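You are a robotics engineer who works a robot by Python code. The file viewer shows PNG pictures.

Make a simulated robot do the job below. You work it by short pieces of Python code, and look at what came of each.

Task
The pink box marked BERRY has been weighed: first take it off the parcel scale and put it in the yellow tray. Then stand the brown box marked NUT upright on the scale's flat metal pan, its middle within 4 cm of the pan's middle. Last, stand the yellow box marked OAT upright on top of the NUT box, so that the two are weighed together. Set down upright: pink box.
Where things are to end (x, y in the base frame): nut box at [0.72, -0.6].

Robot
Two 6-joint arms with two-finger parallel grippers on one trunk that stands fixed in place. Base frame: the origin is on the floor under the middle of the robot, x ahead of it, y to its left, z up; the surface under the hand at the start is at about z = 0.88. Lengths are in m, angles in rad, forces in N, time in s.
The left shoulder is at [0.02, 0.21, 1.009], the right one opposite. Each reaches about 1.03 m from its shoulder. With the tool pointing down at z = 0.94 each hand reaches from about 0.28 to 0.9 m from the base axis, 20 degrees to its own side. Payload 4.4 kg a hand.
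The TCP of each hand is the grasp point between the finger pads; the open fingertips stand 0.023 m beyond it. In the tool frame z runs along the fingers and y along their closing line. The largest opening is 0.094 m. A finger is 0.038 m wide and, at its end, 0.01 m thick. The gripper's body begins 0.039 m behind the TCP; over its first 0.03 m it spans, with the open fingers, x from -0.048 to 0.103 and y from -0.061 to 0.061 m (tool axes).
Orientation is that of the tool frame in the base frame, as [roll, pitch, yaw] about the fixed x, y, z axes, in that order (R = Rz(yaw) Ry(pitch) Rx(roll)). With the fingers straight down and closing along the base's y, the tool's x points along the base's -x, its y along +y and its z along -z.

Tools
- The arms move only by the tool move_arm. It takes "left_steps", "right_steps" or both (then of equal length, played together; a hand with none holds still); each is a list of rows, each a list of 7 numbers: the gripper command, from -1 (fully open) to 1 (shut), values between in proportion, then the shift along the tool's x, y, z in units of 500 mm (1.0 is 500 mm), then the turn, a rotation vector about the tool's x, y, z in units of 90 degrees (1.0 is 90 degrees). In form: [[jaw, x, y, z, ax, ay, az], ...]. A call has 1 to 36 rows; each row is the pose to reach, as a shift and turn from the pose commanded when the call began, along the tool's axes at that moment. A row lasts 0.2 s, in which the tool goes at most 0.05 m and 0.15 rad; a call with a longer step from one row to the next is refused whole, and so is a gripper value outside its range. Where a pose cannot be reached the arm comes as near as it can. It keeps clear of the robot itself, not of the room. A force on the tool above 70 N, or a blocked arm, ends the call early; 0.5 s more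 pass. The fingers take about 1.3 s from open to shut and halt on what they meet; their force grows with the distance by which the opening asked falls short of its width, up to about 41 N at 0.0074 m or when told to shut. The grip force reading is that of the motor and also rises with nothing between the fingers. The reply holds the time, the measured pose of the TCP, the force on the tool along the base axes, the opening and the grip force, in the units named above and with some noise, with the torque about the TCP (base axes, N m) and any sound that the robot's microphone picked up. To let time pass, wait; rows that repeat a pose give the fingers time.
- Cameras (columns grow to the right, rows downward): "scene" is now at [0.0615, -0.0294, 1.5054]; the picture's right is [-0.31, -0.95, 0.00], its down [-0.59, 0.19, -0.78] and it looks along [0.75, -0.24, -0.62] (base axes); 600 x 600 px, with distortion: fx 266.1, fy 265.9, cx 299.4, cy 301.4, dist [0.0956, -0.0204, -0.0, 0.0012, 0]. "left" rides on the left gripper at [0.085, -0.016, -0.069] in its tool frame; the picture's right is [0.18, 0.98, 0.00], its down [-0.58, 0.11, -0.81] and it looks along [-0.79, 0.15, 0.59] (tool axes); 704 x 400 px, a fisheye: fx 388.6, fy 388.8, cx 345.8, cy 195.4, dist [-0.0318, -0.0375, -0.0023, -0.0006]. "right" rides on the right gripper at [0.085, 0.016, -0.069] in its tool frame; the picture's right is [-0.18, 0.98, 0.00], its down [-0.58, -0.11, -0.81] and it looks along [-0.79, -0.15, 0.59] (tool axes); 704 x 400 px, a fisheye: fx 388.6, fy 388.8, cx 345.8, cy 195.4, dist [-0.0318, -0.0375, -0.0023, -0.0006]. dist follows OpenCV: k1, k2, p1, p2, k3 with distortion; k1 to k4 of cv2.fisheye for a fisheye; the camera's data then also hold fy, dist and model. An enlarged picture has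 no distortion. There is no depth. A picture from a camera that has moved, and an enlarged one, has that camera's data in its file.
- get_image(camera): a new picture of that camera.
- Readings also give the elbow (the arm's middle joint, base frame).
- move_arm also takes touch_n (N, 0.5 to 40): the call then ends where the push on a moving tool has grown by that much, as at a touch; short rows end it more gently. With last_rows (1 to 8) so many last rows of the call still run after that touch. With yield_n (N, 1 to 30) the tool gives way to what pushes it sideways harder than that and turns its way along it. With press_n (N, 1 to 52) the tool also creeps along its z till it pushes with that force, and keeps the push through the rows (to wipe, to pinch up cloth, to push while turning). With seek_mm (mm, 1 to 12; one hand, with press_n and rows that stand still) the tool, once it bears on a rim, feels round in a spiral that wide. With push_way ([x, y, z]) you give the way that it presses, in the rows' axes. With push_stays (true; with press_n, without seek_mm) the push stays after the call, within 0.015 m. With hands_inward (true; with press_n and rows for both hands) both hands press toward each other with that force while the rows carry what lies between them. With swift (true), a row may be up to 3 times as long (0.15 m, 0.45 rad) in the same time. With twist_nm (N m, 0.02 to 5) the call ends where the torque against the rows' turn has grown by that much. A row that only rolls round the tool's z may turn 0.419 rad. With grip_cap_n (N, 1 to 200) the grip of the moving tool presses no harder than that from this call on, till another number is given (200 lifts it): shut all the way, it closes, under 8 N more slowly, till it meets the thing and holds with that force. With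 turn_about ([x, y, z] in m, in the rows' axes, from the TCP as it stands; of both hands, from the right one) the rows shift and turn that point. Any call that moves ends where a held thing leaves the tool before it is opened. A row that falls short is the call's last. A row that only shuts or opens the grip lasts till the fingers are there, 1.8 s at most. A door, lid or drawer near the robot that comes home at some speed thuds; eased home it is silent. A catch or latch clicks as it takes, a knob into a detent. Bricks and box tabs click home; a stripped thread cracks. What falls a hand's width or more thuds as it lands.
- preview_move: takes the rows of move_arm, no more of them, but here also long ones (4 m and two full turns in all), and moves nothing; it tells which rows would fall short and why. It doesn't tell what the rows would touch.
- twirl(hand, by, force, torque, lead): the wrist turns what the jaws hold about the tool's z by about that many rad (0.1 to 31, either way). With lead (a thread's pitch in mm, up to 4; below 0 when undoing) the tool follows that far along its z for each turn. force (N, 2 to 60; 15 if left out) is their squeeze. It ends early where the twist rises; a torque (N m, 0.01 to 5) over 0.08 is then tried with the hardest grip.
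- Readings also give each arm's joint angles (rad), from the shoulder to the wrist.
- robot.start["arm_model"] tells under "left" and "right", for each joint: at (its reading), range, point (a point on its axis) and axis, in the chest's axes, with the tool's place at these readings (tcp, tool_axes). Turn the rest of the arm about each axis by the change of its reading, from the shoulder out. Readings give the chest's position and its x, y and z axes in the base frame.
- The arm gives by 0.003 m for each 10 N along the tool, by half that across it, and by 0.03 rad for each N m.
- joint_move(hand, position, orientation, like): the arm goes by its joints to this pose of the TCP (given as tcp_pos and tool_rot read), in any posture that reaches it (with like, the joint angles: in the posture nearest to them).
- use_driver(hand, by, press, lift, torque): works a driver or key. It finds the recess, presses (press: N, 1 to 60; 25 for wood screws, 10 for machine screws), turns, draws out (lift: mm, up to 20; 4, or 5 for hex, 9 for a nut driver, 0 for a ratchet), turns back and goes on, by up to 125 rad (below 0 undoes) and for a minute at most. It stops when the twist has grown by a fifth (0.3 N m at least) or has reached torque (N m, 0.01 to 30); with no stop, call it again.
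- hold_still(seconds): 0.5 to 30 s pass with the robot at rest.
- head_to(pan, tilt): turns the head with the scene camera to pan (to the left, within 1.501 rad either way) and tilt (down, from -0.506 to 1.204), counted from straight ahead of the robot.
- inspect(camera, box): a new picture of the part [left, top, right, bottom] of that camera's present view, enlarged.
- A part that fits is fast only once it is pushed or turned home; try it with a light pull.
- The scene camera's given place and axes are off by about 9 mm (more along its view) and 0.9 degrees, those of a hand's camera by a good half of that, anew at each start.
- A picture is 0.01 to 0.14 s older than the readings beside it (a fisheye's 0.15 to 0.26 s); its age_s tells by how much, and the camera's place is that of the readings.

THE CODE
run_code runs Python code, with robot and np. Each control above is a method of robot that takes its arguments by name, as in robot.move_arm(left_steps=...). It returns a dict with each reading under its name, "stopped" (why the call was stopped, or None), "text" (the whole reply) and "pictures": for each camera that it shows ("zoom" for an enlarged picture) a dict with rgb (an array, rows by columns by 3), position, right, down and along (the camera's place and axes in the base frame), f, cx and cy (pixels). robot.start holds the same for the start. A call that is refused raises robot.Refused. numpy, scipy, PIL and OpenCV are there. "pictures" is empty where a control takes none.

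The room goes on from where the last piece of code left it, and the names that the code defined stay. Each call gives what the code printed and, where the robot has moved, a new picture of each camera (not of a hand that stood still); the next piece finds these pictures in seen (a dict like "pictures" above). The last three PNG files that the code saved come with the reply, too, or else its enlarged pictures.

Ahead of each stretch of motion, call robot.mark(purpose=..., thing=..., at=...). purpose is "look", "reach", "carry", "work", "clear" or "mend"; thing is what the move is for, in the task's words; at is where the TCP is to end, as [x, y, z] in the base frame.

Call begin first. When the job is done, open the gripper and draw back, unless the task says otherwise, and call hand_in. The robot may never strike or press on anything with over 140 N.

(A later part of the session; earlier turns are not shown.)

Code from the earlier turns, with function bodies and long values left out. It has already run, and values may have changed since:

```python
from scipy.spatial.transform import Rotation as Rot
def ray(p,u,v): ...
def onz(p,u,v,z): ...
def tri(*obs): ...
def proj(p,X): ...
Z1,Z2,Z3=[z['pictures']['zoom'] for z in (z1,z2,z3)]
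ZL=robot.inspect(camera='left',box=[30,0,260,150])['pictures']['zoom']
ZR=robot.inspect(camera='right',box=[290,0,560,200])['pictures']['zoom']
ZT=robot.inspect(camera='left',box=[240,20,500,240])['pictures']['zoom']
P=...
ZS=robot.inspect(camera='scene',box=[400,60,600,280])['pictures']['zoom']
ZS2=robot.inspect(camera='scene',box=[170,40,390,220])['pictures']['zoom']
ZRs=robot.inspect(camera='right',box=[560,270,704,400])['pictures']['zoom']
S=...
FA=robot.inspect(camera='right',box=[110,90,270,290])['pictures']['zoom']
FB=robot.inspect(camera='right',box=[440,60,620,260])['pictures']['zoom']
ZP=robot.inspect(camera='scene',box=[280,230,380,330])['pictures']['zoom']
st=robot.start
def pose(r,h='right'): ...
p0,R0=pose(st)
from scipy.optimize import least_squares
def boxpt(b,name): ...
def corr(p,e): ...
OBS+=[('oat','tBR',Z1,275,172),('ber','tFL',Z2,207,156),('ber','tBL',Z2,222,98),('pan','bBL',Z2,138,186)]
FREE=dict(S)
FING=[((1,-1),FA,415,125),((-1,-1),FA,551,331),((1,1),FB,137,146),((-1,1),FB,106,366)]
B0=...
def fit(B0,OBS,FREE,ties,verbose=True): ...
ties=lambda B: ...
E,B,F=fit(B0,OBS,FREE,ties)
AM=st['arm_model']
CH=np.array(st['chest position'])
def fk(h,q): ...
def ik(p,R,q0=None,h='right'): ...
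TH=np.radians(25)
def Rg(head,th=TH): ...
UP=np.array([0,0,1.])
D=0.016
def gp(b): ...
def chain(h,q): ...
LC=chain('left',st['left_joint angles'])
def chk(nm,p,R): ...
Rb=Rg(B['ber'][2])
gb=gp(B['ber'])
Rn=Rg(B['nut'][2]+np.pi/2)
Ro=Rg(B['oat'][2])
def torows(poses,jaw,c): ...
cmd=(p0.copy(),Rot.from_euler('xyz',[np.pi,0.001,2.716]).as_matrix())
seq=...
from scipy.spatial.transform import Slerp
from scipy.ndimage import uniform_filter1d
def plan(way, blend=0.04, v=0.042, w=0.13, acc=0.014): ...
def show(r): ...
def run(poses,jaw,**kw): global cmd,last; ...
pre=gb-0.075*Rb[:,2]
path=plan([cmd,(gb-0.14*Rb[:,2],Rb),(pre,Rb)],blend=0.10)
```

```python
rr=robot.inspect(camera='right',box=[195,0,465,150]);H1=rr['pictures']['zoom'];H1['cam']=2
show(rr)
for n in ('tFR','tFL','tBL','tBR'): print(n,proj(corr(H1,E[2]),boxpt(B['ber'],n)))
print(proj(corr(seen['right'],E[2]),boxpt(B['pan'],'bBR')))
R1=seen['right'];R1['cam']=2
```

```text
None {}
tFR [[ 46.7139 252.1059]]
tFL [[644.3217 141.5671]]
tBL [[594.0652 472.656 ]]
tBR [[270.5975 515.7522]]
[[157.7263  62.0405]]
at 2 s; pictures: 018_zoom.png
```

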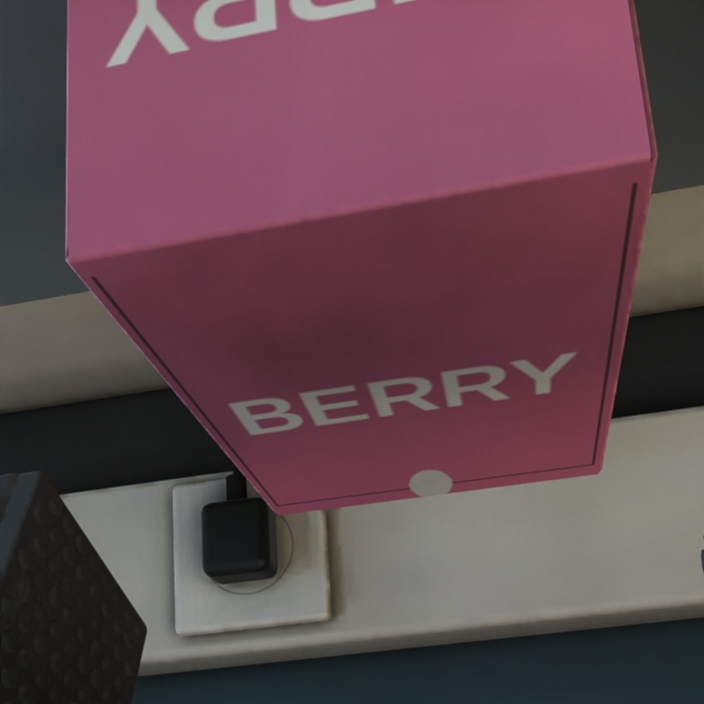

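```python
OBS+=[('ber','tFR',H1,66,261),('ber','tFL',H1,657,158),('ber','tBL',H1,602,473),('ber','tBR',H1,277,515)]
E,B,F=fit(B,OBS,FREE,ties)
def c(p): return corr(p,E[p['cam']])
for z in (0.925,0.93,0.935,0.94):
    print(z,[onz(c(Z3),*q,z)[:2] for q in [(325,420),(469,273),(201,191),(33,308)]],[onz(c(ZT),*q,z)[:2] for q in [(255,215),(90,464),(468,599)]])
```

```text
cost 20.04090904298875 n 187 max 1.99166655123804 28
[[-0.0063 -0.0007  0.0012 -0.0089  0.0037 -0.0039]
 [ 0.001   0.0019 -0.0013  0.0077  0.0042 -0.0002]
 [ 0.001  -0.0015 -0.0051 -0.0018  0.0025 -0.0047]] 0.0181286644888486
nut [ 0.5656 -0.2782 -0.7089  0.099   0.0793  0.8785  0.1281] +- [0.0018 0.002  0.0068 0.0008 0.001  0.0027 0.0013]
oat [ 0.6226 -0.1722 -0.5494  0.0792  0.097   0.8784  0.13  ] +- [0.0023 0.002  0.0066 0.0008 0.0012 0.0027 0.0013]
ber [ 0.7498 -0.5564 -0.6415  0.0792  0.0989  0.9442  0.1297] +- [0.0015 0.0012 0.0046 0.0007 0.001  0.0018 0.001 ]
pan [ 0.7181 -0.5955 -0.6421  0.2949  0.2495  0.944   0.    ] +- [0.0015 0.0015 0.0042 0.0014 0.0018 0.0018 0.001 ]
0.925 [array([ 0.6983, -0.0137]), array([ 0.8537, -0.1628]), array([1.0732, 0.0654]), array([0.9172, 0.2122])] [array([ 0.6989, -0.0134]), array([ 0.8506, -0.1634]), array([1.0702, 0.0613])]
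0.93 [array([ 0.6928, -0.0138]), array([ 0.8469, -0.1616]), array([1.0645, 0.0646]), array([0.9098, 0.2102])] [array([ 0.6957, -0.0124]), array([ 0.8454, -0.1605]), array([1.0622, 0.0613])]
0.935 [array([ 0.6874, -0.0139]), array([ 0.8401, -0.1604]), array([1.0558, 0.0638]), array([0.9025, 0.2082])] [array([ 0.6924, -0.0115]), array([ 0.8402, -0.1577]), array([1.0542, 0.0613])]
0.94 [array([ 0.6819, -0.014 ]), array([ 0.8333, -0.1592]), array([1.0471, 0.0631]), array([0.8951, 0.2061])] [array([ 0.6892, -0.0106]), array([ 0.835 , -0.1548]), array([1.0462, 0.0613])]
at 2 s; pictures: none, as the robot has not moved
```

```python
Rb=Rg(B['ber'][2]);gb=gp(B['ber'])
robot.mark(purpose='reach',thing='pink box marked BERRY',at=gb.tolist())
path=plan([cmd,(gb,Rb)],v=0.022,acc=0.008)
r=run(path+[path[-1]],[-1]*len(path)+[1],grip_cap_n=25)
```

```text
None {'time_s': 5.1, 'right_tcp_pos': [0.7499, -0.5577, 1.0575], 'right_tool_rot': [-3.141, 0.434, 2.498], 'right_wrist_force': [-0.1, 0.8, 0.1], 'right_torque': [0.05, -0.05, 0.01], 'right_grip_width': 0.0783, 'right_grip_force': 22.6, 'right_joint angles': [0.229, 0.67, 0.0, 1.229, -0.67, 0.831, 0.712], 'right_elbow': [0.3339, -0.3966, 1.3033], "right joints allow a turn about the tool's z of": [2.269, -3.665]}
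off [ 0.0001 -0.0013 -0.0004] [ 0.001   0.0022 -0.0024]
at 5 s; pictures: scene, right
```

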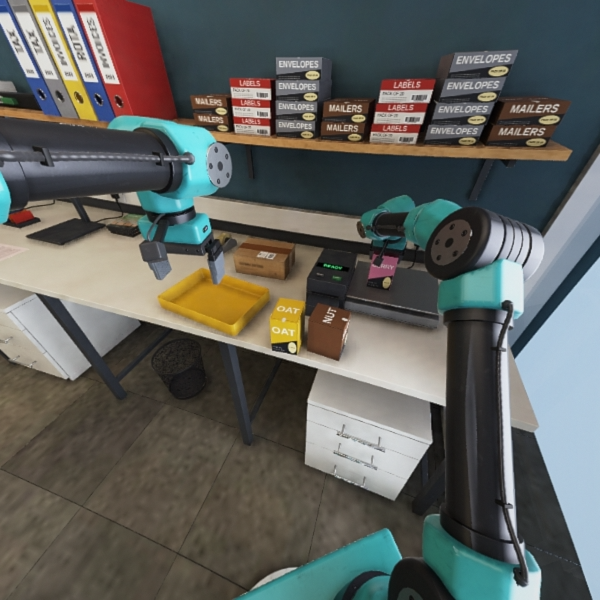

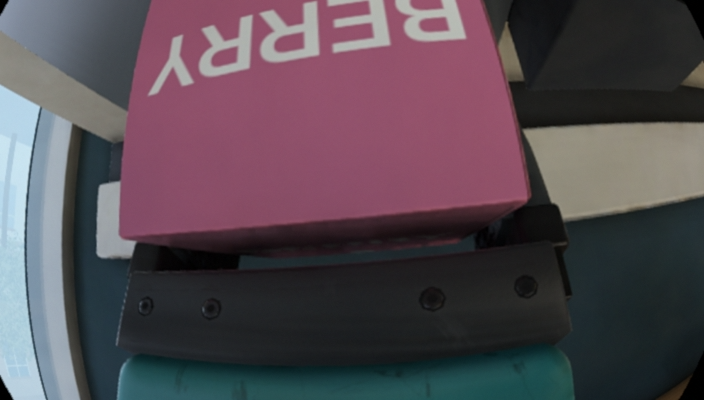

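```python
Rt=Rg(0.78);pt=np.array([0.833,-0.022,0.996])
way=[cmd,(gb+[-0.008,0.006,0.095],Rb),(np.array([0.815,-0.10,1.145]),Rg(0.62)),(np.array([pt[0],pt[1],1.095]),Rt),(pt+0.014*UP,Rt)]
path=plan(way,blend=0.07,acc=0.012);print(len(path))
for p,R in path[::2]: chk(str(p.round(3)),p,R)
t=robot.preview_move(right_steps=torows(path,1,cmd))['text'];print(t)
if 'every row is in reach' in t:
    robot.mark(purpose='carry',thing='pink box marked BERRY',at=pt.tolist())
    r=run(path,1)
```

```text
21
[ 0.749 -0.556  1.069] err 0.0000 [ 0.22  0.66  0.    1.22 -0.66  0.85  0.7 ] wrist [ 0.689 -0.511  1.23 ] n 0.858 left dist 0.464 [ 0.43 -0.41  1.3 ] [0.53 0.04 1.31]
[ 0.744 -0.552  1.126] err 0.0000 [ 0.19  0.63  0.    1.14 -0.62  0.96  0.65] wrist [ 0.684 -0.507  1.287] n 0.851 left dist 0.458 [ 0.43 -0.41  1.33] [0.53 0.04 1.33]
[ 0.751 -0.496  1.152] err 0.0000 [ 0.11  0.59  0.    1.17 -0.58  0.97  0.55] wrist [ 0.685 -0.461  1.312] n 0.824 left dist 0.432 [ 0.44 -0.38  1.35] [0.53 0.04 1.34]
[ 0.764 -0.417  1.151] err 0.0000 [ 0.02  0.59  0.    1.23 -0.54  0.92  0.42] wrist [ 0.691 -0.397  1.311] n 0.791 left dist 0.394 [ 0.46 -0.35  1.36] [0.53 0.04 1.36]
[ 0.777 -0.337  1.149] err 0.0000 [-0.07  0.61  0.    1.24 -0.47  0.9   0.26] wrist [ 0.702 -0.334  1.31 ] n 0.762 left dist 0.351 [ 0.48 -0.31  1.35] [0.53 0.04 1.36]
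[ 0.789 -0.257  1.148] err 0.0000 [-0.16  0.66  0.    1.2  -0.39  0.92  0.09] wrist [ 0.716 -0.27   1.308] n 0.735 left dist 0.303 [ 0.51 -0.26  1.35] [0.53 0.04 1.34]
[ 0.802 -0.177  1.146] err 0.0000 [-0.24  0.74  0.    1.11 -0.3   0.96 -0.1 ] wrist [ 0.734 -0.207  1.307] n 0.711 left dist 0.253 [ 0.53 -0.21  1.34] [0.53 0.04 1.34]
[ 0.816 -0.099  1.14 ] err 0.0000 [-0.31  0.84  0.    0.96 -0.21  1.04 -0.29] wrist [ 0.755 -0.142  1.3  ] n 0.689 left dist 0.201 [ 0.55 -0.16  1.33] [0.53 0.04 1.33]
[ 0.83  -0.034  1.099] err 0.0000 [-0.35  0.96  0.    0.86 -0.17  1.04 -0.4 ] wrist [ 0.776 -0.086  1.259] n 0.672 left dist 0.157 [ 0.56 -0.12  1.29] [0.53 0.04 1.29]
[ 0.833 -0.022  1.035] err 0.0000 [-0.34  1.    0.    0.94 -0.16  0.92 -0.42] wrist [ 0.78  -0.075  1.196] n 0.669 left dist 0.151 [ 0.55 -0.11  1.26] [0.53 0.04 1.27]
[ 0.833 -0.022  1.01 ] err 0.0000 [-0.32  1.02  0.    0.98 -0.17  0.87 -0.42] wrist [ 0.78  -0.075  1.17 ] n 0.669 left dist 0.152 [ 0.55 -0.11  1.25] [0.53 0.04 1.24]
every row is in reach
None {'time_s': 9.8, 'right_tcp_pos': [0.8313, -0.0233, 1.0096], 'right_tool_rot': [3.14, 0.434, -2.363], 'right_wrist_force': [0.4, -0.5, -2.3], 'right_torque': [0.02, 0.01, 0.01], 'right_grip_width': 0.0783, 'right_grip_force': 22.6, 'right_joint angles': [-0.323, 1.012, 0.0, 0.99, -0.166, 0.869, -0.419], 'right_elbow': [0.4167, -0.1587, 1.2542], "right joints allow a turn about the tool's z of": [3.316, -2.443]}
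off [-0.0017 -0.0013 -0.0004] [-0.0006  0.0027 -0.0007]
at 10 s; pictures: scene, right
```

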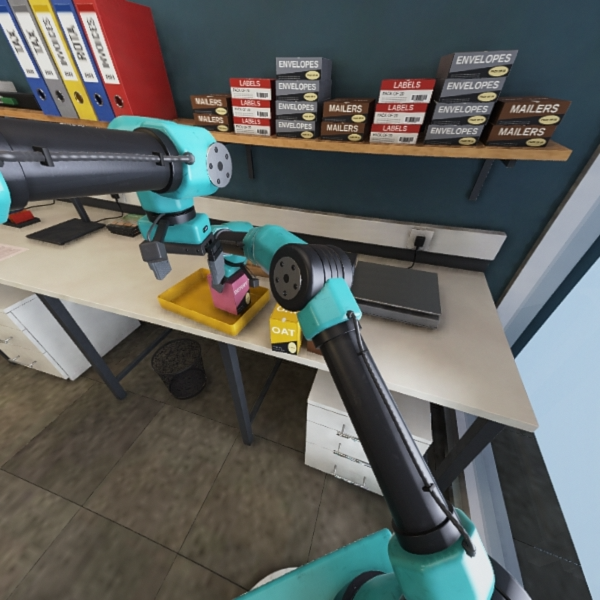

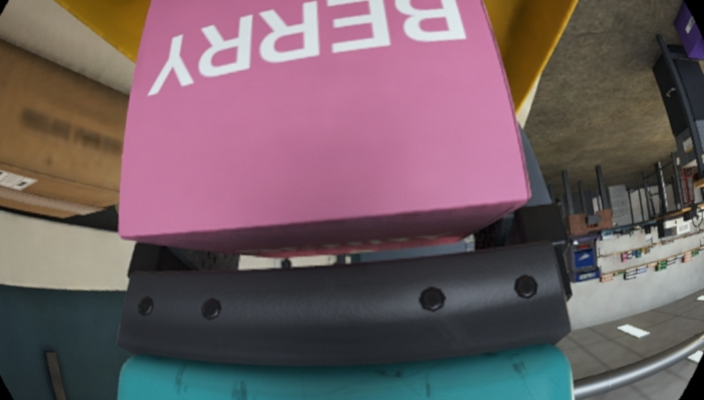

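```python
robot.mark(purpose='carry',thing='pink box marked BERRY',at=pt.tolist())
path=[(cmd[0]-UP*d,cmd[1]) for d in np.cumsum([.004,.004,.003]+[.002]*6)]
r=run(path,1,touch_n=2.5)
robot.inspect(camera='left',box=[220,20,480,240]);robot.inspect(camera='scene',box=[170,240,280,350]);
```

```text
stopped in row 7 (right hand): the force on the tool changed by as much as was asked; the commanded pose now lies on the row's line, as far along as the tool got {'time_s': 11.7, 'right_tcp_pos': [0.8331, -0.0225, 0.9948], 'right_tool_rot': [3.14, 0.432, -2.363], 'right_wrist_force': [0.9, 0.8, -2.8], 'right_torque': [0.02, -0.03, -0.01], 'right_grip_width': 0.0783, 'right_grip_force': 22.9, 'right_joint angles': [-0.318, 1.026, 0.0, 0.998, -0.168, 0.845, -0.419], 'right_elbow': [0.4202, -0.1583, 1.2486], "right joints allow a turn about the tool's z of": [3.316, -2.443]}
time_s: 11.7
left_tcp_pos: [0.5283, 0.0385, 1.2439]
left_tool_rot: [-3.14, 0.003, 2.714]
left_wrist_force: [-0.2, -0.1, -0.2]
left_torque: [-0.01, 0.04, 0.04]
left_grip_width: 0.0942
left_grip_force: 0.1
left_joint angles: [-0.651, 0.405, 0.0, 1.557, -0.279, 1.4, 0.302]
left_elbow: [0.1968, 0.2251, 1.4418]
right_tcp_pos: [0.8331, -0.0225, 0.9948]
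right_tool_rot: [3.14, 0.432, -2.363]
right_wrist_force: [0.9, 0.8, -2.8]
right_torque: [0.02, -0.03, -0.01]
right_grip_width: 0.0783
right_grip_force: 22.9
right_joint angles: [-0.318, 1.026, 0.0, 0.998, -0.168, 0.845, -0.419]
right_elbow: [0.4202, -0.1583, 1.2486]
right joints allow a turn about the tool's z of: [3.316, -2.443]
chest position: [0.0003, 0.0001, 1.0086]
chest axes: [[1.0, 0.0, 0.0], [0.0, 1.0, 0.0], [0.0, 0.0, 1.0]]
head pan, tilt: [-0.311, 0.67]
stopped in row 7 (right hand): the force on the tool changed by as much as was asked; the commanded pose now lies on the row's line, as far along as the tool got
at 12 s; pictures: scene, right, 025_zoom.png, 026_zoom.png
```

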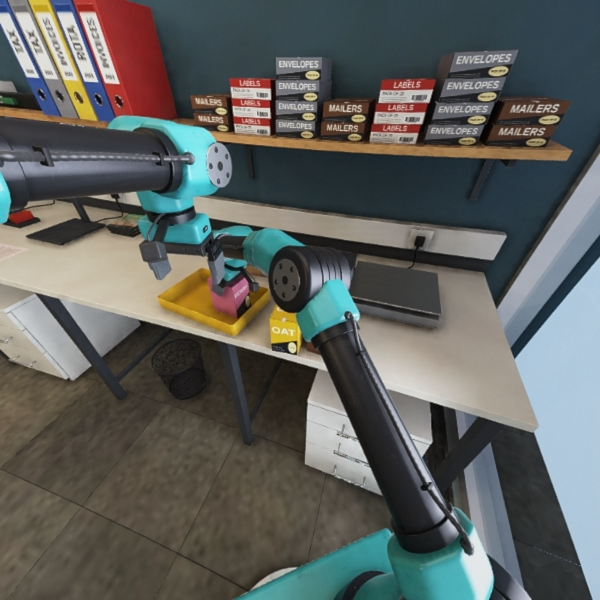

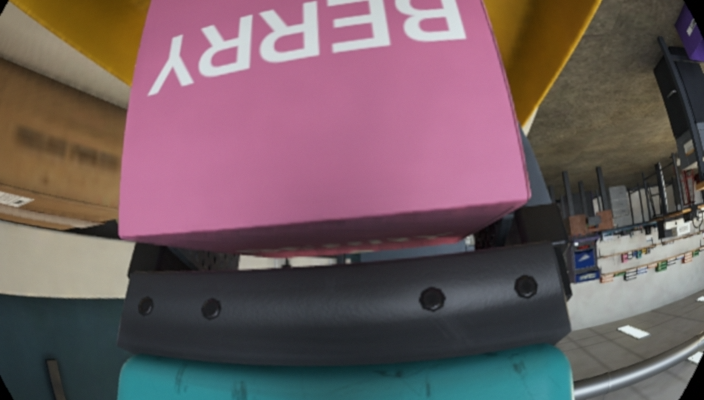

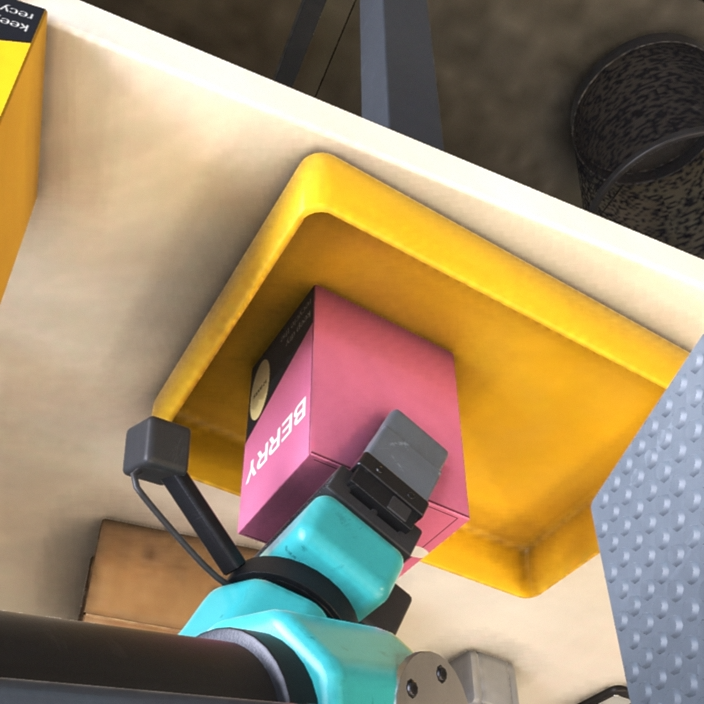

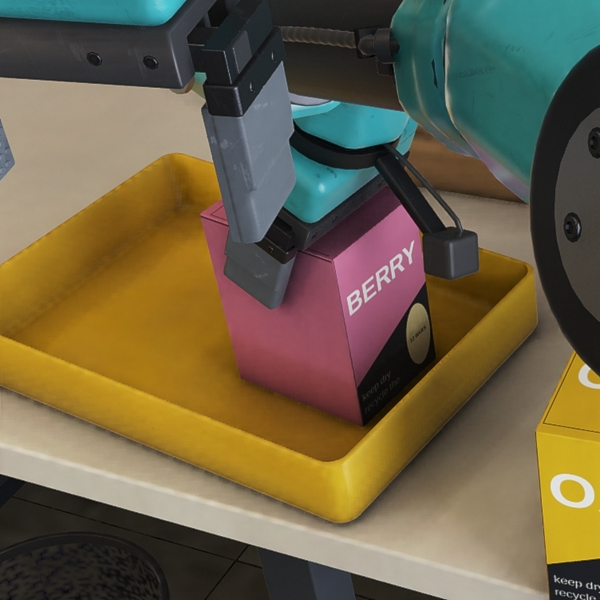

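```python
cmd=(np.array([pt[0],pt[1],0.9948]),Rt)
up1=cmd[0]-0.03*np.array([np.cos(.78),np.sin(.78),0])+0.085*UP
robot.mark(purpose='clear',thing='pink box marked BERRY',at=up1.tolist())
r=run([cmd],-1)
assert r['right_grip_width']>0.092
Rn=Rg(B['nut'][2]+np.pi/2);gn=gp(B['nut']);pre=gn-0.066*Rn[:,2]
path=plan([cmd,(up1,Rt),(np.array([gn[0],gn[1],1.078]),Rn),(pre,Rn)],blend=0.06,acc=0.012);print(len(path))
robot.mark(purpose='reach',thing='brown box marked NUT',at=gn.tolist())
r=run(path,-1)
H2=robot.inspect(camera='right',box=[180,0,480,170])['pictures']['zoom'];H2['cam']=2
for n in ('tFR','tFL','tBL','tBR'): print(n,proj(c(H2),boxpt(B['nut'],n)),proj(c(H2),boxpt(B['oat'],n)))
```

```text
None {'time_s': 12.2, 'right_tcp_pos': [0.8332, -0.0225, 0.9951], 'right_tool_rot': [3.14, 0.434, -2.363], 'right_wrist_force': [1.7, 0.0, -0.2], 'right_mean force': [0.15, 0.1, -0.74], 'right_torque': [-0.02, 0.01, 0.02], 'right_grip_width': 0.0942, 'right_grip_force': 0.1, 'right_joint angles': [-0.318, 1.026, 0.0, 0.998, -0.168, 0.845, -0.419], 'right_elbow': [0.4202, -0.1583, 1.2486], "right joints allow a turn about the tool's z of": [3.316, -2.443]}
off [ 0.0002 -0.0005  0.0003] [-0.0006  0.0027 -0.0007]
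15
None {'time_s': 15.5, 'right_tcp_pos': [0.546, -0.2993, 1.0505], 'right_tool_rot': [-3.139, 0.442, -2.278], 'right_wrist_force': [-1.1, -0.1, 0.6], 'right_torque': [-0.05, 0.01, 0.01], 'right_grip_width': 0.0942, 'right_grip_force': 0.2, 'right_joint angles': [-0.003, 0.265, 0.0, 1.986, -0.014, 0.606, -0.897], 'right_elbow': [0.1815, -0.3618, 1.4227], "right joints allow a turn about the tool's z of": [3.84, -2.094]}
off [-0.0015  0.      0.0001] [ 0.0028 -0.0055  0.0006]
tFR [[626.0739 181.9073]] [[673.554  486.0569]]
tFL [[575.1574 464.4887]] [[668.5086 552.8231]]
tBL [[274.7649 502.7806]] [[419.4315 588.6751]]
tBR [[ 56.33   284.0167]] [[346.689  541.1299]]
at 16 s; pictures: scene, right, 030_zoom.png
```

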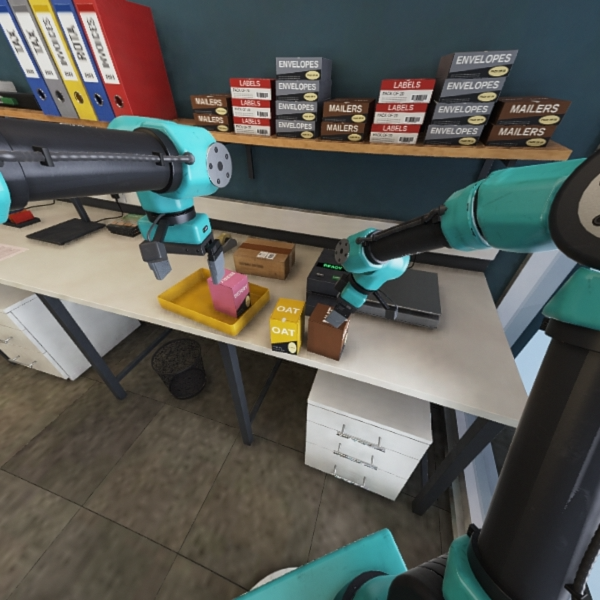

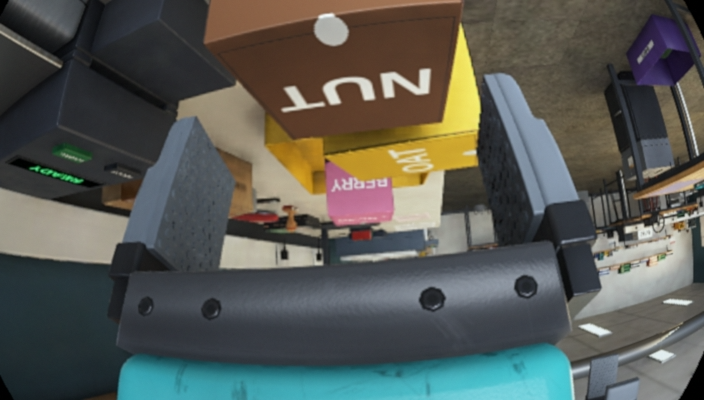

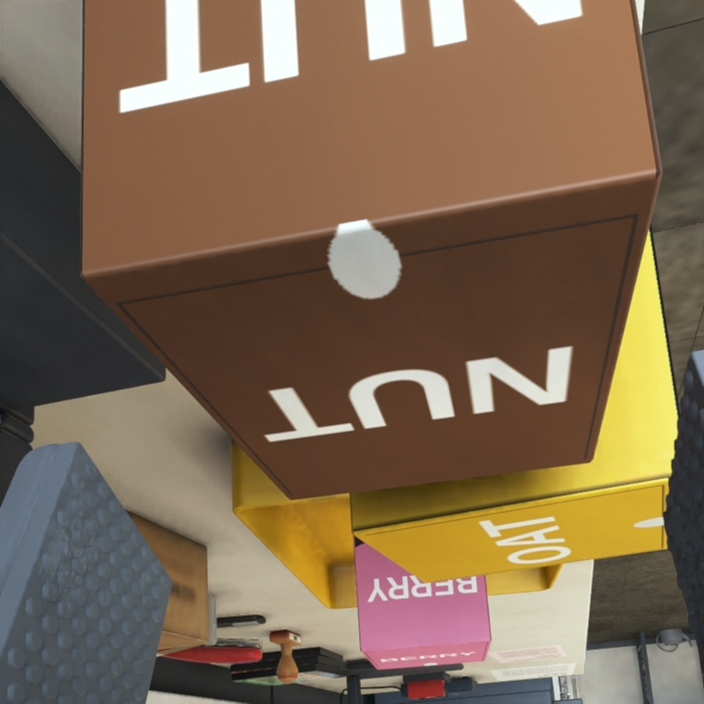

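```python
OBS+=[('nut','tFR',H2,662,171),('nut','tFL',H2,593,462),('nut','tBL',H2,290,500),('nut','tBR',H2,81,275),('oat','tBR',H2,354,533),('oat','tBL',H2,424,582)]
E,B,F=fit(B,OBS,FREE,ties)
for n in ('tFR','tFL','tBL','tBR'): print(n,proj(c(H2),boxpt(B['nut'],n)))
```

```text
cost 25.503268746903082 n 205 max 2.09554653467738 35
[[-0.0076  0.0022 -0.0012 -0.0081  0.0044 -0.0063]
 [ 0.002  -0.0006 -0.0048  0.0067  0.006  -0.0024]
 [ 0.0005 -0.0014 -0.0052 -0.0017  0.0042 -0.0064]] 0.018169056997119418
nut [ 0.5628 -0.2763 -0.7061  0.0993  0.0793  0.8781  0.1289] +- [0.001  0.001  0.0041 0.0007 0.0006 0.0016 0.0012]
oat [ 0.6205 -0.1711 -0.5489  0.0793  0.098   0.878   0.1289] +- [0.0013 0.0012 0.0055 0.0007 0.0008 0.0016 0.0012]
ber [ 0.7494 -0.5563 -0.639   0.0794  0.0989  0.9432  0.1303] +- [0.0014 0.0012 0.0044 0.0007 0.001  0.0016 0.0009]
pan [ 0.7178 -0.5957 -0.6397  0.2955  0.2501  0.9431 -0.    ] +- [0.0015 0.0015 0.004  0.0013 0.0017 0.0016 0.001 ]
tFR [[656.0708 176.8189]]
tFL [[590.1167 463.9991]]
tBL [[287.9514 502.1365]]
tBR [[ 78.0432 280.0047]]
at 16 s; pictures: none, as the robot has not moved
```

```python
Rn=Rg(B['nut'][2]+np.pi/2);gn=gp(B['nut'])
robot.mark(purpose='reach',thing='brown box marked NUT',at=gn.tolist())
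path=plan([cmd,(gn,Rn)],v=0.022,acc=0.008)
r=run(path+[path[-1]],[-1]*len(path)+[1],grip_cap_n=25);grn=pose(r)
```

```text
None {'time_s': 18.1, 'right_tcp_pos': [0.5616, -0.2764, 0.9922], 'right_tool_rot': [-3.134, 0.439, -2.277], 'right_wrist_force': [-0.3, -0.9, -0.5], 'right_torque': [-0.01, -0.06, 0.0], 'right_grip_width': 0.0783, 'right_grip_force': 22.5, 'right_joint angles': [-0.009, 0.375, 0.0, 2.023, -0.026, 0.461, -0.881], 'right_elbow': [0.2281, -0.3532, 1.4032], "right joints allow a turn about the tool's z of": [3.84, -2.094]}
off [-0.0012 -0.0001  0.0013] [-0.0024 -0.007  -0.0033]
at 18 s; pictures: scene, right
```

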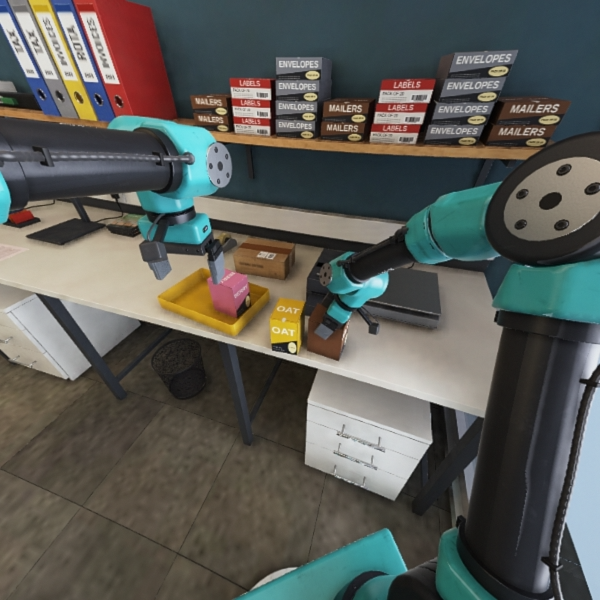

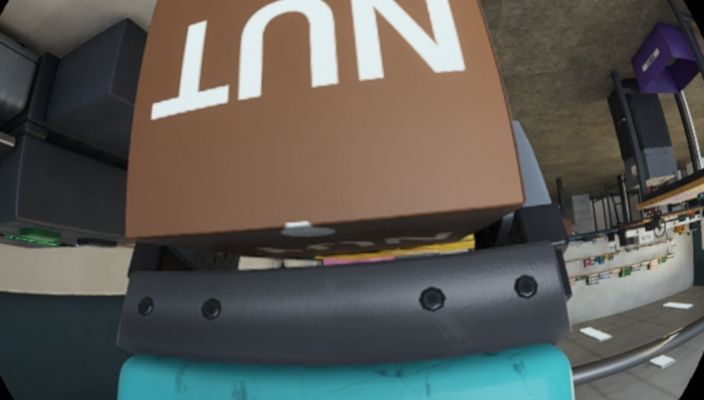

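```python
Rp=Rg(B['pan'][2]);pp=np.array([0.7185,-0.597,B['pan'][5]+0.9922-B['nut'][5]])
way=[cmd,(gn+[-0.008,-0.016,0.12],Rn),(np.array([0.60,-0.44,1.12]),Rg(0.15)),(np.array([pp[0]-0.004,pp[1]+0.003,1.112]),Rp),(pp+0.010*UP,Rp)]
path=plan(way,blend=0.06,acc=0.012);print(len(path))
t=robot.preview_move(right_steps=torows(path,1,cmd))['text'];print(t)
assert 'every row is in reach' in t
robot.mark(purpose='carry',thing='brown box marked NUT',at=pp.tolist())
r=run(path,1)
assert not r['stopped'] and r['right_grip_width']>0.07
a=cmd
path=[(a[0]-UP*d,a[1]) for d in np.cumsum([.004,.003]+[.002]*5)]
r=robot.move_arm(right_steps=torows(path,1,cmd),touch_n=4);show(r)
cmd=(np.r_[a[0][:2],r['right_tcp_pos'][2]],a[1]);print(pp)
robot.inspect(camera='scene',box=[335,220,455,340]);
```

```text
19
every row is in reach
None {'time_s': 22.3, 'right_tcp_pos': [0.7169, -0.5979, 1.0661], 'right_tool_rot': [3.137, 0.441, 2.5], 'right_wrist_force': [-0.6, 0.1, -2.9], 'right_torque': [-0.04, -0.06, 0.01], 'right_grip_width': 0.0783, 'right_grip_force': 22.7, 'right_joint angles': [0.288, 0.614, 0.0, 1.271, -0.639, 0.799, 0.634], 'right_elbow': [0.3111, -0.415, 1.3161], "right joints allow a turn about the tool's z of": [2.269, -3.491]}
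off [-0.0016 -0.0009 -0.0011] [ 0.0005 -0.0062  0.0001]
stopped in row 5 (right hand): the force on the tool changed by as much as was asked; the commanded pose now lies on the row's line, as far along as the tool got {'time_s': 23.8, 'right_tcp_pos': [0.7184, -0.5977, 1.059], 'right_tool_rot': [3.139, 0.441, 2.5], 'right_wrist_force': [-0.2, -0.2, -2.4], 'right_torque': [-0.04, 0.02, -0.02], 'right_grip_width': 0.0783, 'right_grip_force': 22.6, 'right_joint angles': [0.293, 0.618, 0.0, 1.285, -0.648, 0.784, 0.644], 'right_elbow': [0.3113, -0.4134, 1.3139], "right joints allow a turn about the tool's z of": [2.269, -3.665]}
[ 0.7185 -0.597   1.0572]
at 24 s; pictures: scene, right, 037_zoom.png
```

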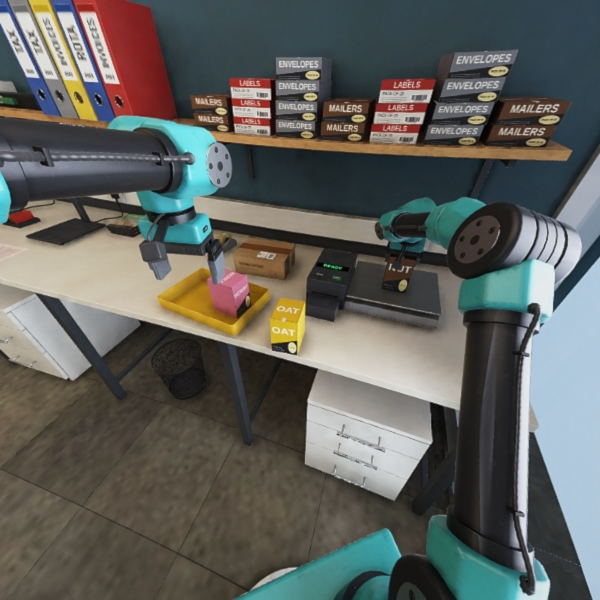

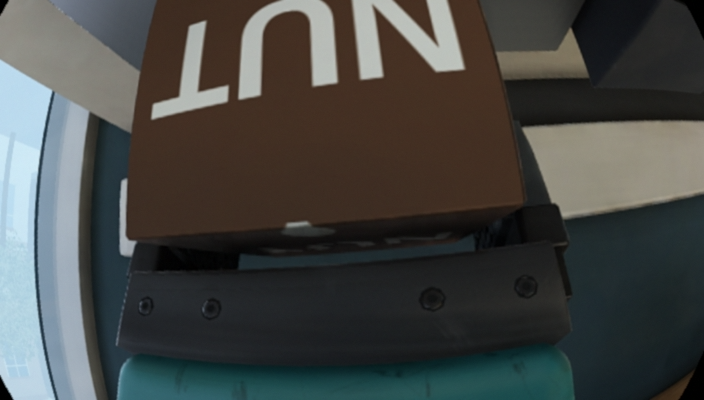

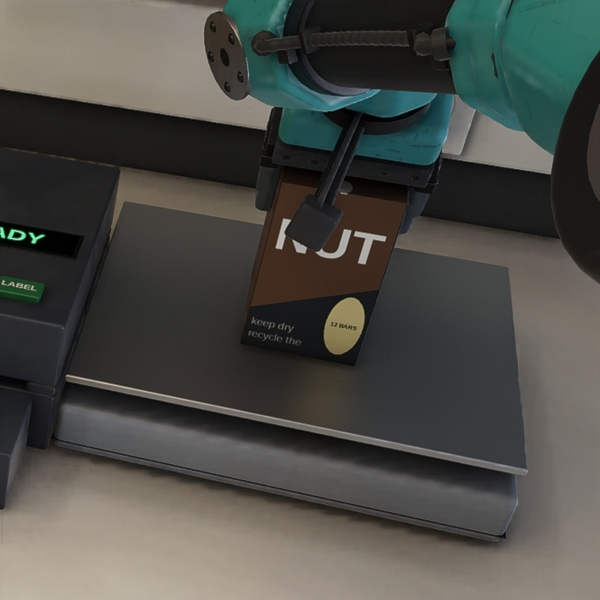

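```python
Ro=Rg(B['oat'][2]);go=gp(B['oat']);pre=go-0.064*Ro[:,2]
up2=cmd[0]-0.085*Rp[:,2]
path=plan([cmd,(up2,Rp),(pre+[0,-0.012,0.028],Ro),(pre,Ro)],blend=0.05,acc=0.012);print(len(path))
for p,R in path[-5:]: chk(str(p.round(3)),p,R)
print([ (Rp.T@(p-cmd[0])).round(3) for p,_ in path[:6]])
t=robot.preview_move(right_steps=torows(path,-1,cmd))['text'];print(t)
assert 'every row is in reach' in t
robot.mark(purpose='clear',thing='brown box marked NUT',at=up2.tolist())
r=run([cmd],-1)
assert r['right_grip_width']>0.092
robot.mark(purpose='reach',thing='yellow box marked OAT',at=go.tolist())
r=run(path,-1)
H3=robot.inspect(camera='right',box=[180,0,480,170])['pictures']['zoom'];H3['cam']=2
for n in ('tFR','tFL','tBL','tBR'): print(n,proj(c(H3),boxpt(B['oat'],n)))
Z4=robot.inspect(camera='scene',box=[335,220,455,340])['pictures']['zoom'];Z4['cam']=0
```

```text
16
[ 0.612 -0.233  1.086] err 0.0000 [-0.25  0.38  0.    2.02 -1.02  0.78  1.51] wrist [ 0.549 -0.193  1.247] n 0.555 left dist 0.232 [ 0.55 -0.19  1.25] [0.53 0.04 1.24]
[ 0.603 -0.194  1.081] err 0.0000 [-0.32  0.39  0.    2.04 -1.03  0.78  1.59] wrist [ 0.539 -0.154  1.241] n 0.524 left dist 0.193 [ 0.54 -0.15  1.24] [0.53 0.04 1.24]
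[ 0.598 -0.17   1.069] err 0.0000 [-0.35  0.42  0.    2.07 -1.05  0.78  1.66] wrist [ 0.535 -0.13   1.23 ] n 0.506 left dist 0.169 [ 0.53 -0.13  1.23] [0.53 0.04 1.24]
[ 0.597 -0.16   1.055] err 0.0000 [-0.35  0.44  0.    2.08 -1.09  0.76  1.71] wrist [ 0.534 -0.121  1.216] n 0.499 left dist 0.161 [ 0.53 -0.12  1.22] [0.53 0.04 1.24]
[ 0.597 -0.157  1.049] err 0.0000 [-0.35  0.45  0.    2.09 -1.1   0.75  1.73] wrist [ 0.534 -0.118  1.209] n 0.498 left dist 0.160 [ 0.53 -0.12  1.21] [0.53 0.04 1.24]
[array([-0.   ,  0.   , -0.012]), array([-0.   ,  0.   , -0.035]), array([ 0.001,  0.001, -0.069]), array([ 0.019,  0.017, -0.09 ]), array([ 0.05 ,  0.043, -0.098]), array([ 0.08 ,  0.07 , -0.106])]
every row is in reach
None {'time_s': 24.3, 'right_tcp_pos': [0.7184, -0.5978, 1.0592], 'right_tool_rot': [3.139, 0.441, 2.5], 'right_wrist_force': [-0.5, 0.2, 0.5], 'right_mean force': [0.27, 0.11, -0.44], 'right_torque': [0.01, 0.02, 0.03], 'right_grip_width': 0.0933, 'right_grip_force': 0.0, 'right_joint angles': [0.293, 0.618, 0.0, 1.285, -0.648, 0.784, 0.644], 'right_elbow': [0.3113, -0.4134, 1.3139], "right joints allow a turn about the tool's z of": [2.269, -3.665]}
off [-0.0001 -0.0008  0.0002] [-0.0009 -0.0051 -0.0007]
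None {'time_s': 27.9, 'right_tcp_pos': [0.5974, -0.1555, 1.0503], 'right_tool_rot': [3.135, 0.435, 2.588], 'right_wrist_force': [0.3, 0.2, -1.0], 'right_torque': [-0.01, -0.02, 0.0], 'right_grip_width': 0.0933, 'right_grip_force': 0.0, 'right_joint angles': [-0.354, 0.449, 0.0, 2.091, -1.101, 0.75, 1.735], 'right_elbow': [0.2467, -0.2695, 1.4163], "right joints allow a turn about the tool's z of": [1.222, -4.712]}
off [-0.      0.0015  0.0014] [ 0.0058 -0.002  -0.0019]
tFR [[ 69.3209 308.5683]]
tFL [[630.5394 208.7561]]
tBL [[578.3572 476.1875]]
tBR [[278.7979 514.9411]]
at 28 s; pictures: scene, right, 042_zoom.png, 043_zoom.png
```

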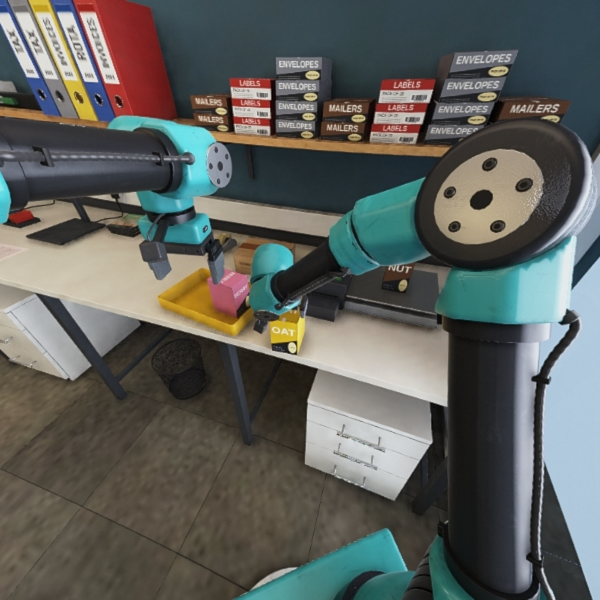

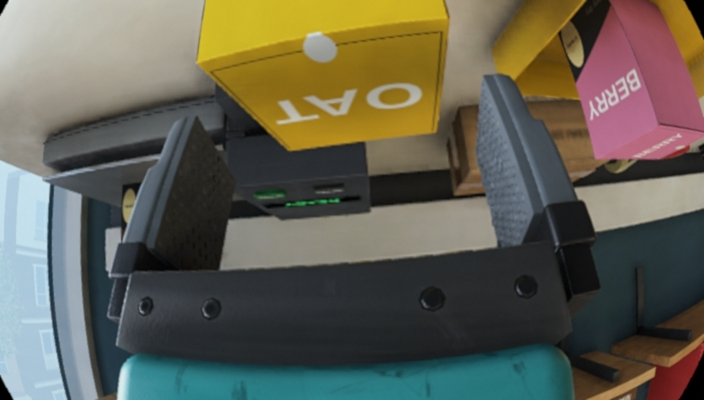

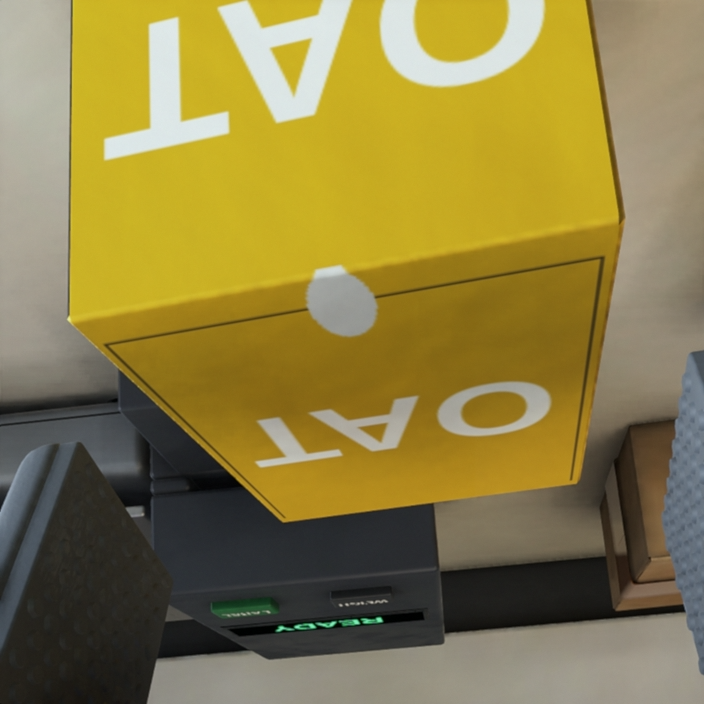

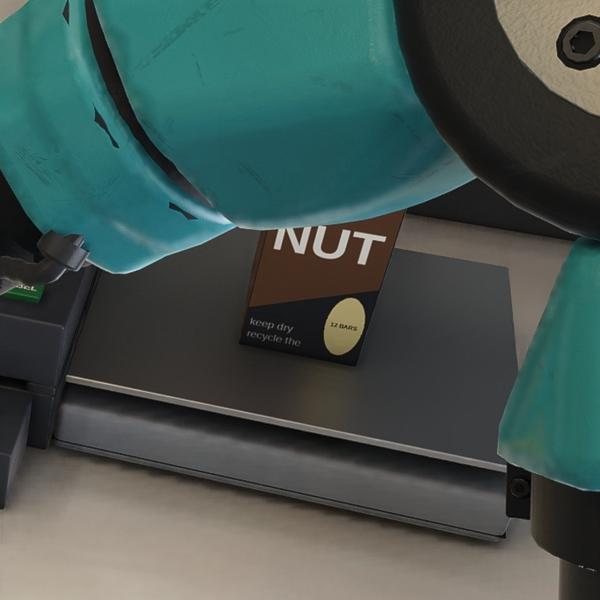

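```python
OBS+=[('oat','tFR',H3,68,320),('oat','tFL',H3,625,219),('oat','tBL',H3,580,484),('oat','tBR',H3,283,522)]
E,B,F=fit(B,OBS,FREE,ties)
a,b=onz(c(Z4),239,344,B['pan'][5]),onz(c(Z4),357,366,B['pan'][5]);l=(a-b)/np.linalg.norm(a-b);f=np.array([l[1],-l[0],0]);print('nut now',(a+b)/2+0.0495*f,np.arctan2(f[1],f[0]),np.linalg.norm(a-b))
g2=gp(B['oat']);assert np.linalg.norm(g2-go)<0.004
go=g2;Ro=Rg(B['oat'][2])
robot.mark(purpose='reach',thing='yellow box marked OAT',at=go.tolist())
path=plan([cmd,(go,Ro)],v=0.022,acc=0.008)
r=run(path+[path[-1]],[-1]*len(path)+[1],grip_cap_n=25);gro=pose(r)
```

```text
cost 29.2773022112303 n 219 max 2.0927592724261457 35
[[-0.0076  0.0016 -0.0003 -0.0083  0.0049 -0.0063]
 [ 0.0008 -0.0007 -0.005   0.0067  0.0071 -0.0032]
 [ 0.0008 -0.0014 -0.0052 -0.0014  0.0023 -0.0066]] 0.01815443311759604
nut [ 0.5625 -0.2764 -0.707   0.0991  0.0791  0.8793  0.1285] +- [0.0007 0.0007 0.0038 0.0006 0.0005 0.0013 0.0011]
oat [ 0.6202 -0.1713 -0.5423  0.0787  0.0984  0.8792  0.1285] +- [0.0008 0.0007 0.0038 0.0005 0.0006 0.0014 0.0011]
ber [ 0.7493 -0.5564 -0.6405  0.0793  0.0988  0.9436  0.1301] +- [0.0013 0.0012 0.0042 0.0006 0.001  0.0014 0.0008]
pan [ 0.7177 -0.5958 -0.6404  0.2952  0.25    0.9435 -0.    ] +- [0.0013 0.0015 0.0039 0.0012 0.0017 0.0014 0.001 ]
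nut now [ 0.7205 -0.5984  0.9435] -0.628273309911781 0.08027459229365502
None {'time_s': 30.5, 'right_tcp_pos': [0.6185, -0.1701, 0.9931], 'right_tool_rot': [3.14, 0.433, 2.597], 'right_wrist_force': [0.0, -0.6, -0.3], 'right_torque': [0.04, 0.02, 0.0], 'right_grip_width': 0.0782, 'right_grip_force': 25.5, 'right_joint angles': [-0.264, 0.538, 0.0, 2.1, -1.26, 0.668, 1.833], 'right_elbow': [0.2872, -0.2738, 1.3903], "right joints allow a turn about the tool's z of": [1.047, -4.712]}
off [-0.0017  0.0012  0.0014] [ 0.003   0.0021 -0.0017]
at 31 s; pictures: scene, right
```

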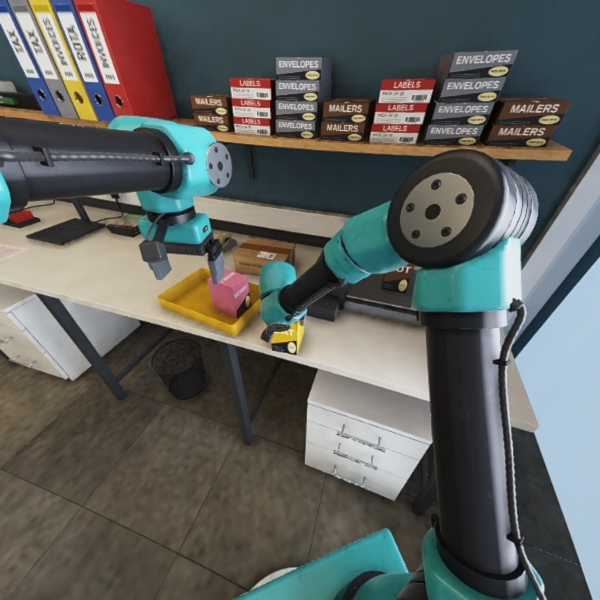

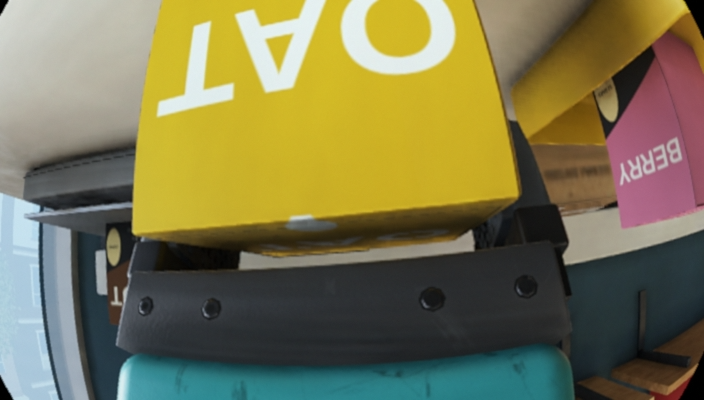

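```python
ps=np.array([0.718,-0.5968,1.189]);Rs=Rg(-0.638)
way=[cmd,(go+[0,-0.008,0.06],Ro),(np.array([0.645,-0.36,1.215]),Rg(-0.59)),(np.array([ps[0]-0.002,ps[1]+0.004,1.238]),Rs),(ps+0.011*UP,Rs)]
path=plan(way,blend=0.06,acc=0.011);print(len(path))
for p,R in path[-7:]: chk(str(p.round(3)),p,R)
t=robot.preview_move(right_steps=torows(path,1,cmd))['text'];print(t)
assert 'every row is in reach' in t
robot.mark(purpose='carry',thing='yellow box marked OAT',at=ps.tolist())
r=run(path,1)
Z5=robot.inspect(camera='scene',box=[345,195,455,305])['pictures']['zoom'];Z5['cam']=0
```

```text
18
[ 0.679 -0.47   1.226] err 0.0000 [ 0.03  0.4   0.    1.36 -0.65  1.05  0.75] wrist [ 0.617 -0.427  1.386] n 0.750 left dist 0.434 [ 0.44 -0.38  1.4 ] [0.53 0.04 1.41]
[ 0.69  -0.508  1.23 ] err 0.0000 [ 0.08  0.45  0.    1.23 -0.62  1.08  0.66] wrist [ 0.629 -0.464  1.39 ] n 0.782 left dist 0.450 [ 0.4  -0.39  1.4 ] [0.53 0.04 1.41]
[ 0.702 -0.546  1.233] err 0.0000 [ 0.13  0.51  0.    1.08 -0.58  1.13  0.57] wrist [ 0.641 -0.502  1.394] n 0.814 left dist 0.461 [ 0.4  -0.4   1.39] [0.53 0.04 1.4 ]
[ 0.712 -0.579  1.234] err 0.0000 [ 0.18  0.57  0.    0.93 -0.54  1.18  0.49] wrist [ 0.652 -0.535  1.394] n 0.842 left dist 0.470 [ 0.38 -0.41  1.37] [0.53 0.04 1.37]
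[ 0.716 -0.593  1.221] err 0.0000 [ 0.2   0.6   0.    0.9  -0.53  1.17  0.47] wrist [ 0.656 -0.548  1.381] n 0.854 left dist 0.475 [ 0.38 -0.41  1.35] [0.53 0.04 1.34]
[ 0.718 -0.596  1.206] err 0.0000 [ 0.21  0.6   0.    0.94 -0.54  1.14  0.47] wrist [ 0.658 -0.552  1.367] n 0.857 left dist 0.478 [ 0.38 -0.41  1.35] [0.53 0.04 1.34]
[ 0.718 -0.597  1.2  ] err 0.0000 [ 0.22  0.6   0.    0.95 -0.54  1.12  0.48] wrist [ 0.658 -0.552  1.36 ] n 0.858 left dist 0.479 [ 0.38 -0.42  1.35] [0.53 0.04 1.34]
every row is in reach
None {'time_s': 34.6, 'right_tcp_pos': [0.7159, -0.5964, 1.2008], 'right_tool_rot': [-3.138, 0.439, 2.505], 'right_wrist_force': [0.2, 0.5, -2.7], 'right_torque': [0.0, -0.02, -0.02], 'right_grip_width': 0.0785, 'right_grip_force': 25.9, 'right_joint angles': [0.216, 0.588, 0.0, 0.97, -0.543, 1.112, 0.482], 'right_elbow': [0.3048, -0.3958, 1.3311], "right joints allow a turn about the tool's z of": [2.443, -3.491]}
off [-0.0021  0.0004  0.0008] [-0.0042 -0.0002 -0.0001]
at 35 s; pictures: scene, right, 049_zoom.png
```

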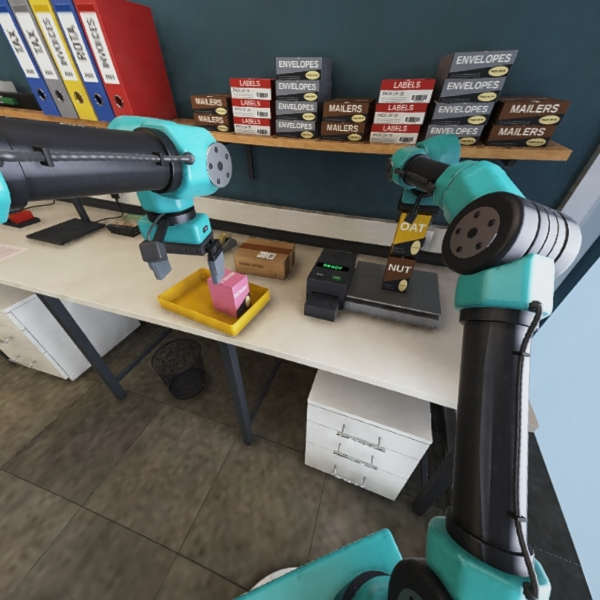

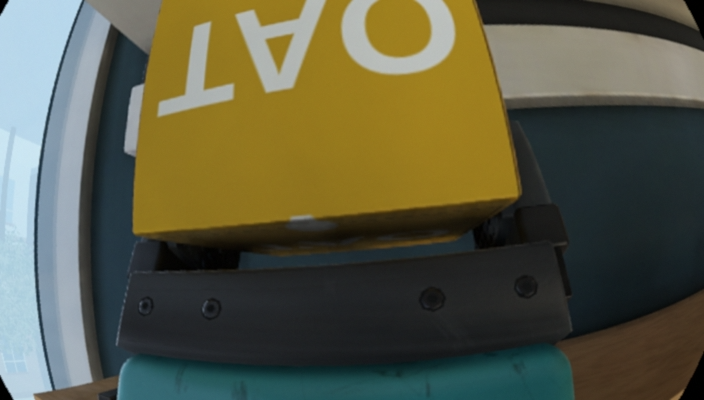

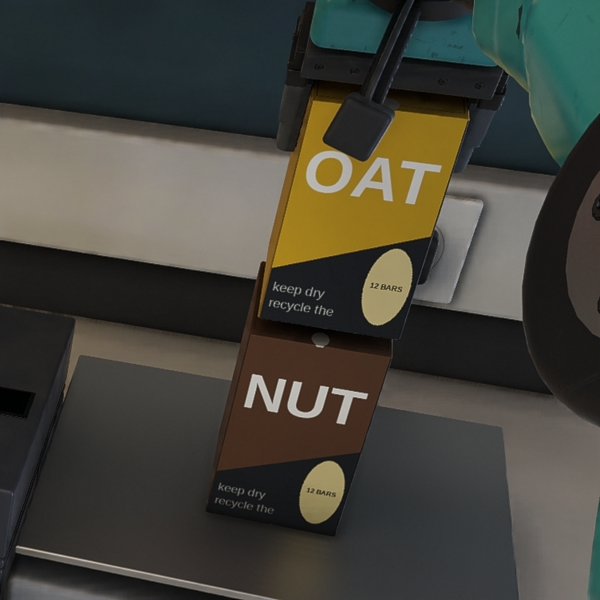

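```python
n1,n2=onz(c(Z5),249,334,1.0735),onz(c(Z5),392,357,1.0735);o1,o2=onz(c(Z5),259,318,1.0855),onz(c(Z5),403,340,1.0855)
print(n1,n2,o1,o2)
l=Rs[:,1];dl=((n1+n2-o1-o2)/2)@l;print('lateral',dl,'depth',((n1+n2-o1-o2)/2)@[.8,-.6,0])
sh=l*np.clip(dl-0.001,-0.003,0.003)
a=cmd;ds=np.cumsum([.004,.003]+[.002]*6)
path=[(a[0]-UP*d+sh*min(1,d/0.007),a[1]) for d in ds]
robot.mark(purpose='carry',thing='yellow box marked OAT',at=(ps+sh).tolist())
r=robot.move_arm(right_steps=torows(path,1,cmd),touch_n=4);show(r)
cmd=(np.r_[(a[0]+sh)[:2],r['right_tcp_pos'][2]],a[1])
robot.inspect(camera='scene',box=[345,195,455,305]);
```

```text
[ 0.7036 -0.5361  1.0735] [ 0.6561 -0.6005  1.0735] [ 0.7005 -0.5377  1.0855] [ 0.6539 -0.6024  1.0855]
lateral 0.003017233093497634 depth 0.0010800651746676881
stopped in row 6 (right hand): the force on the tool changed by as much as was asked; the commanded pose now lies on the row's line, as far along as the tool got {'time_s': 36.4, 'right_tcp_pos': [0.7181, -0.5965, 1.1894], 'right_tool_rot': [-3.141, 0.437, 2.505], 'right_wrist_force': [0.5, -0.5, -0.9], 'right_torque': [0.08, -0.01, -0.01], 'right_grip_width': 0.0785, 'right_grip_force': 25.4, 'right_joint angles': [0.22, 0.593, 0.0, 0.991, -0.545, 1.089, 0.492], 'right_elbow': [0.3062, -0.3946, 1.3283], "right joints allow a turn about the tool's z of": [2.443, -3.491]}
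at 36 s; pictures: scene, right, 052_zoom.png
```

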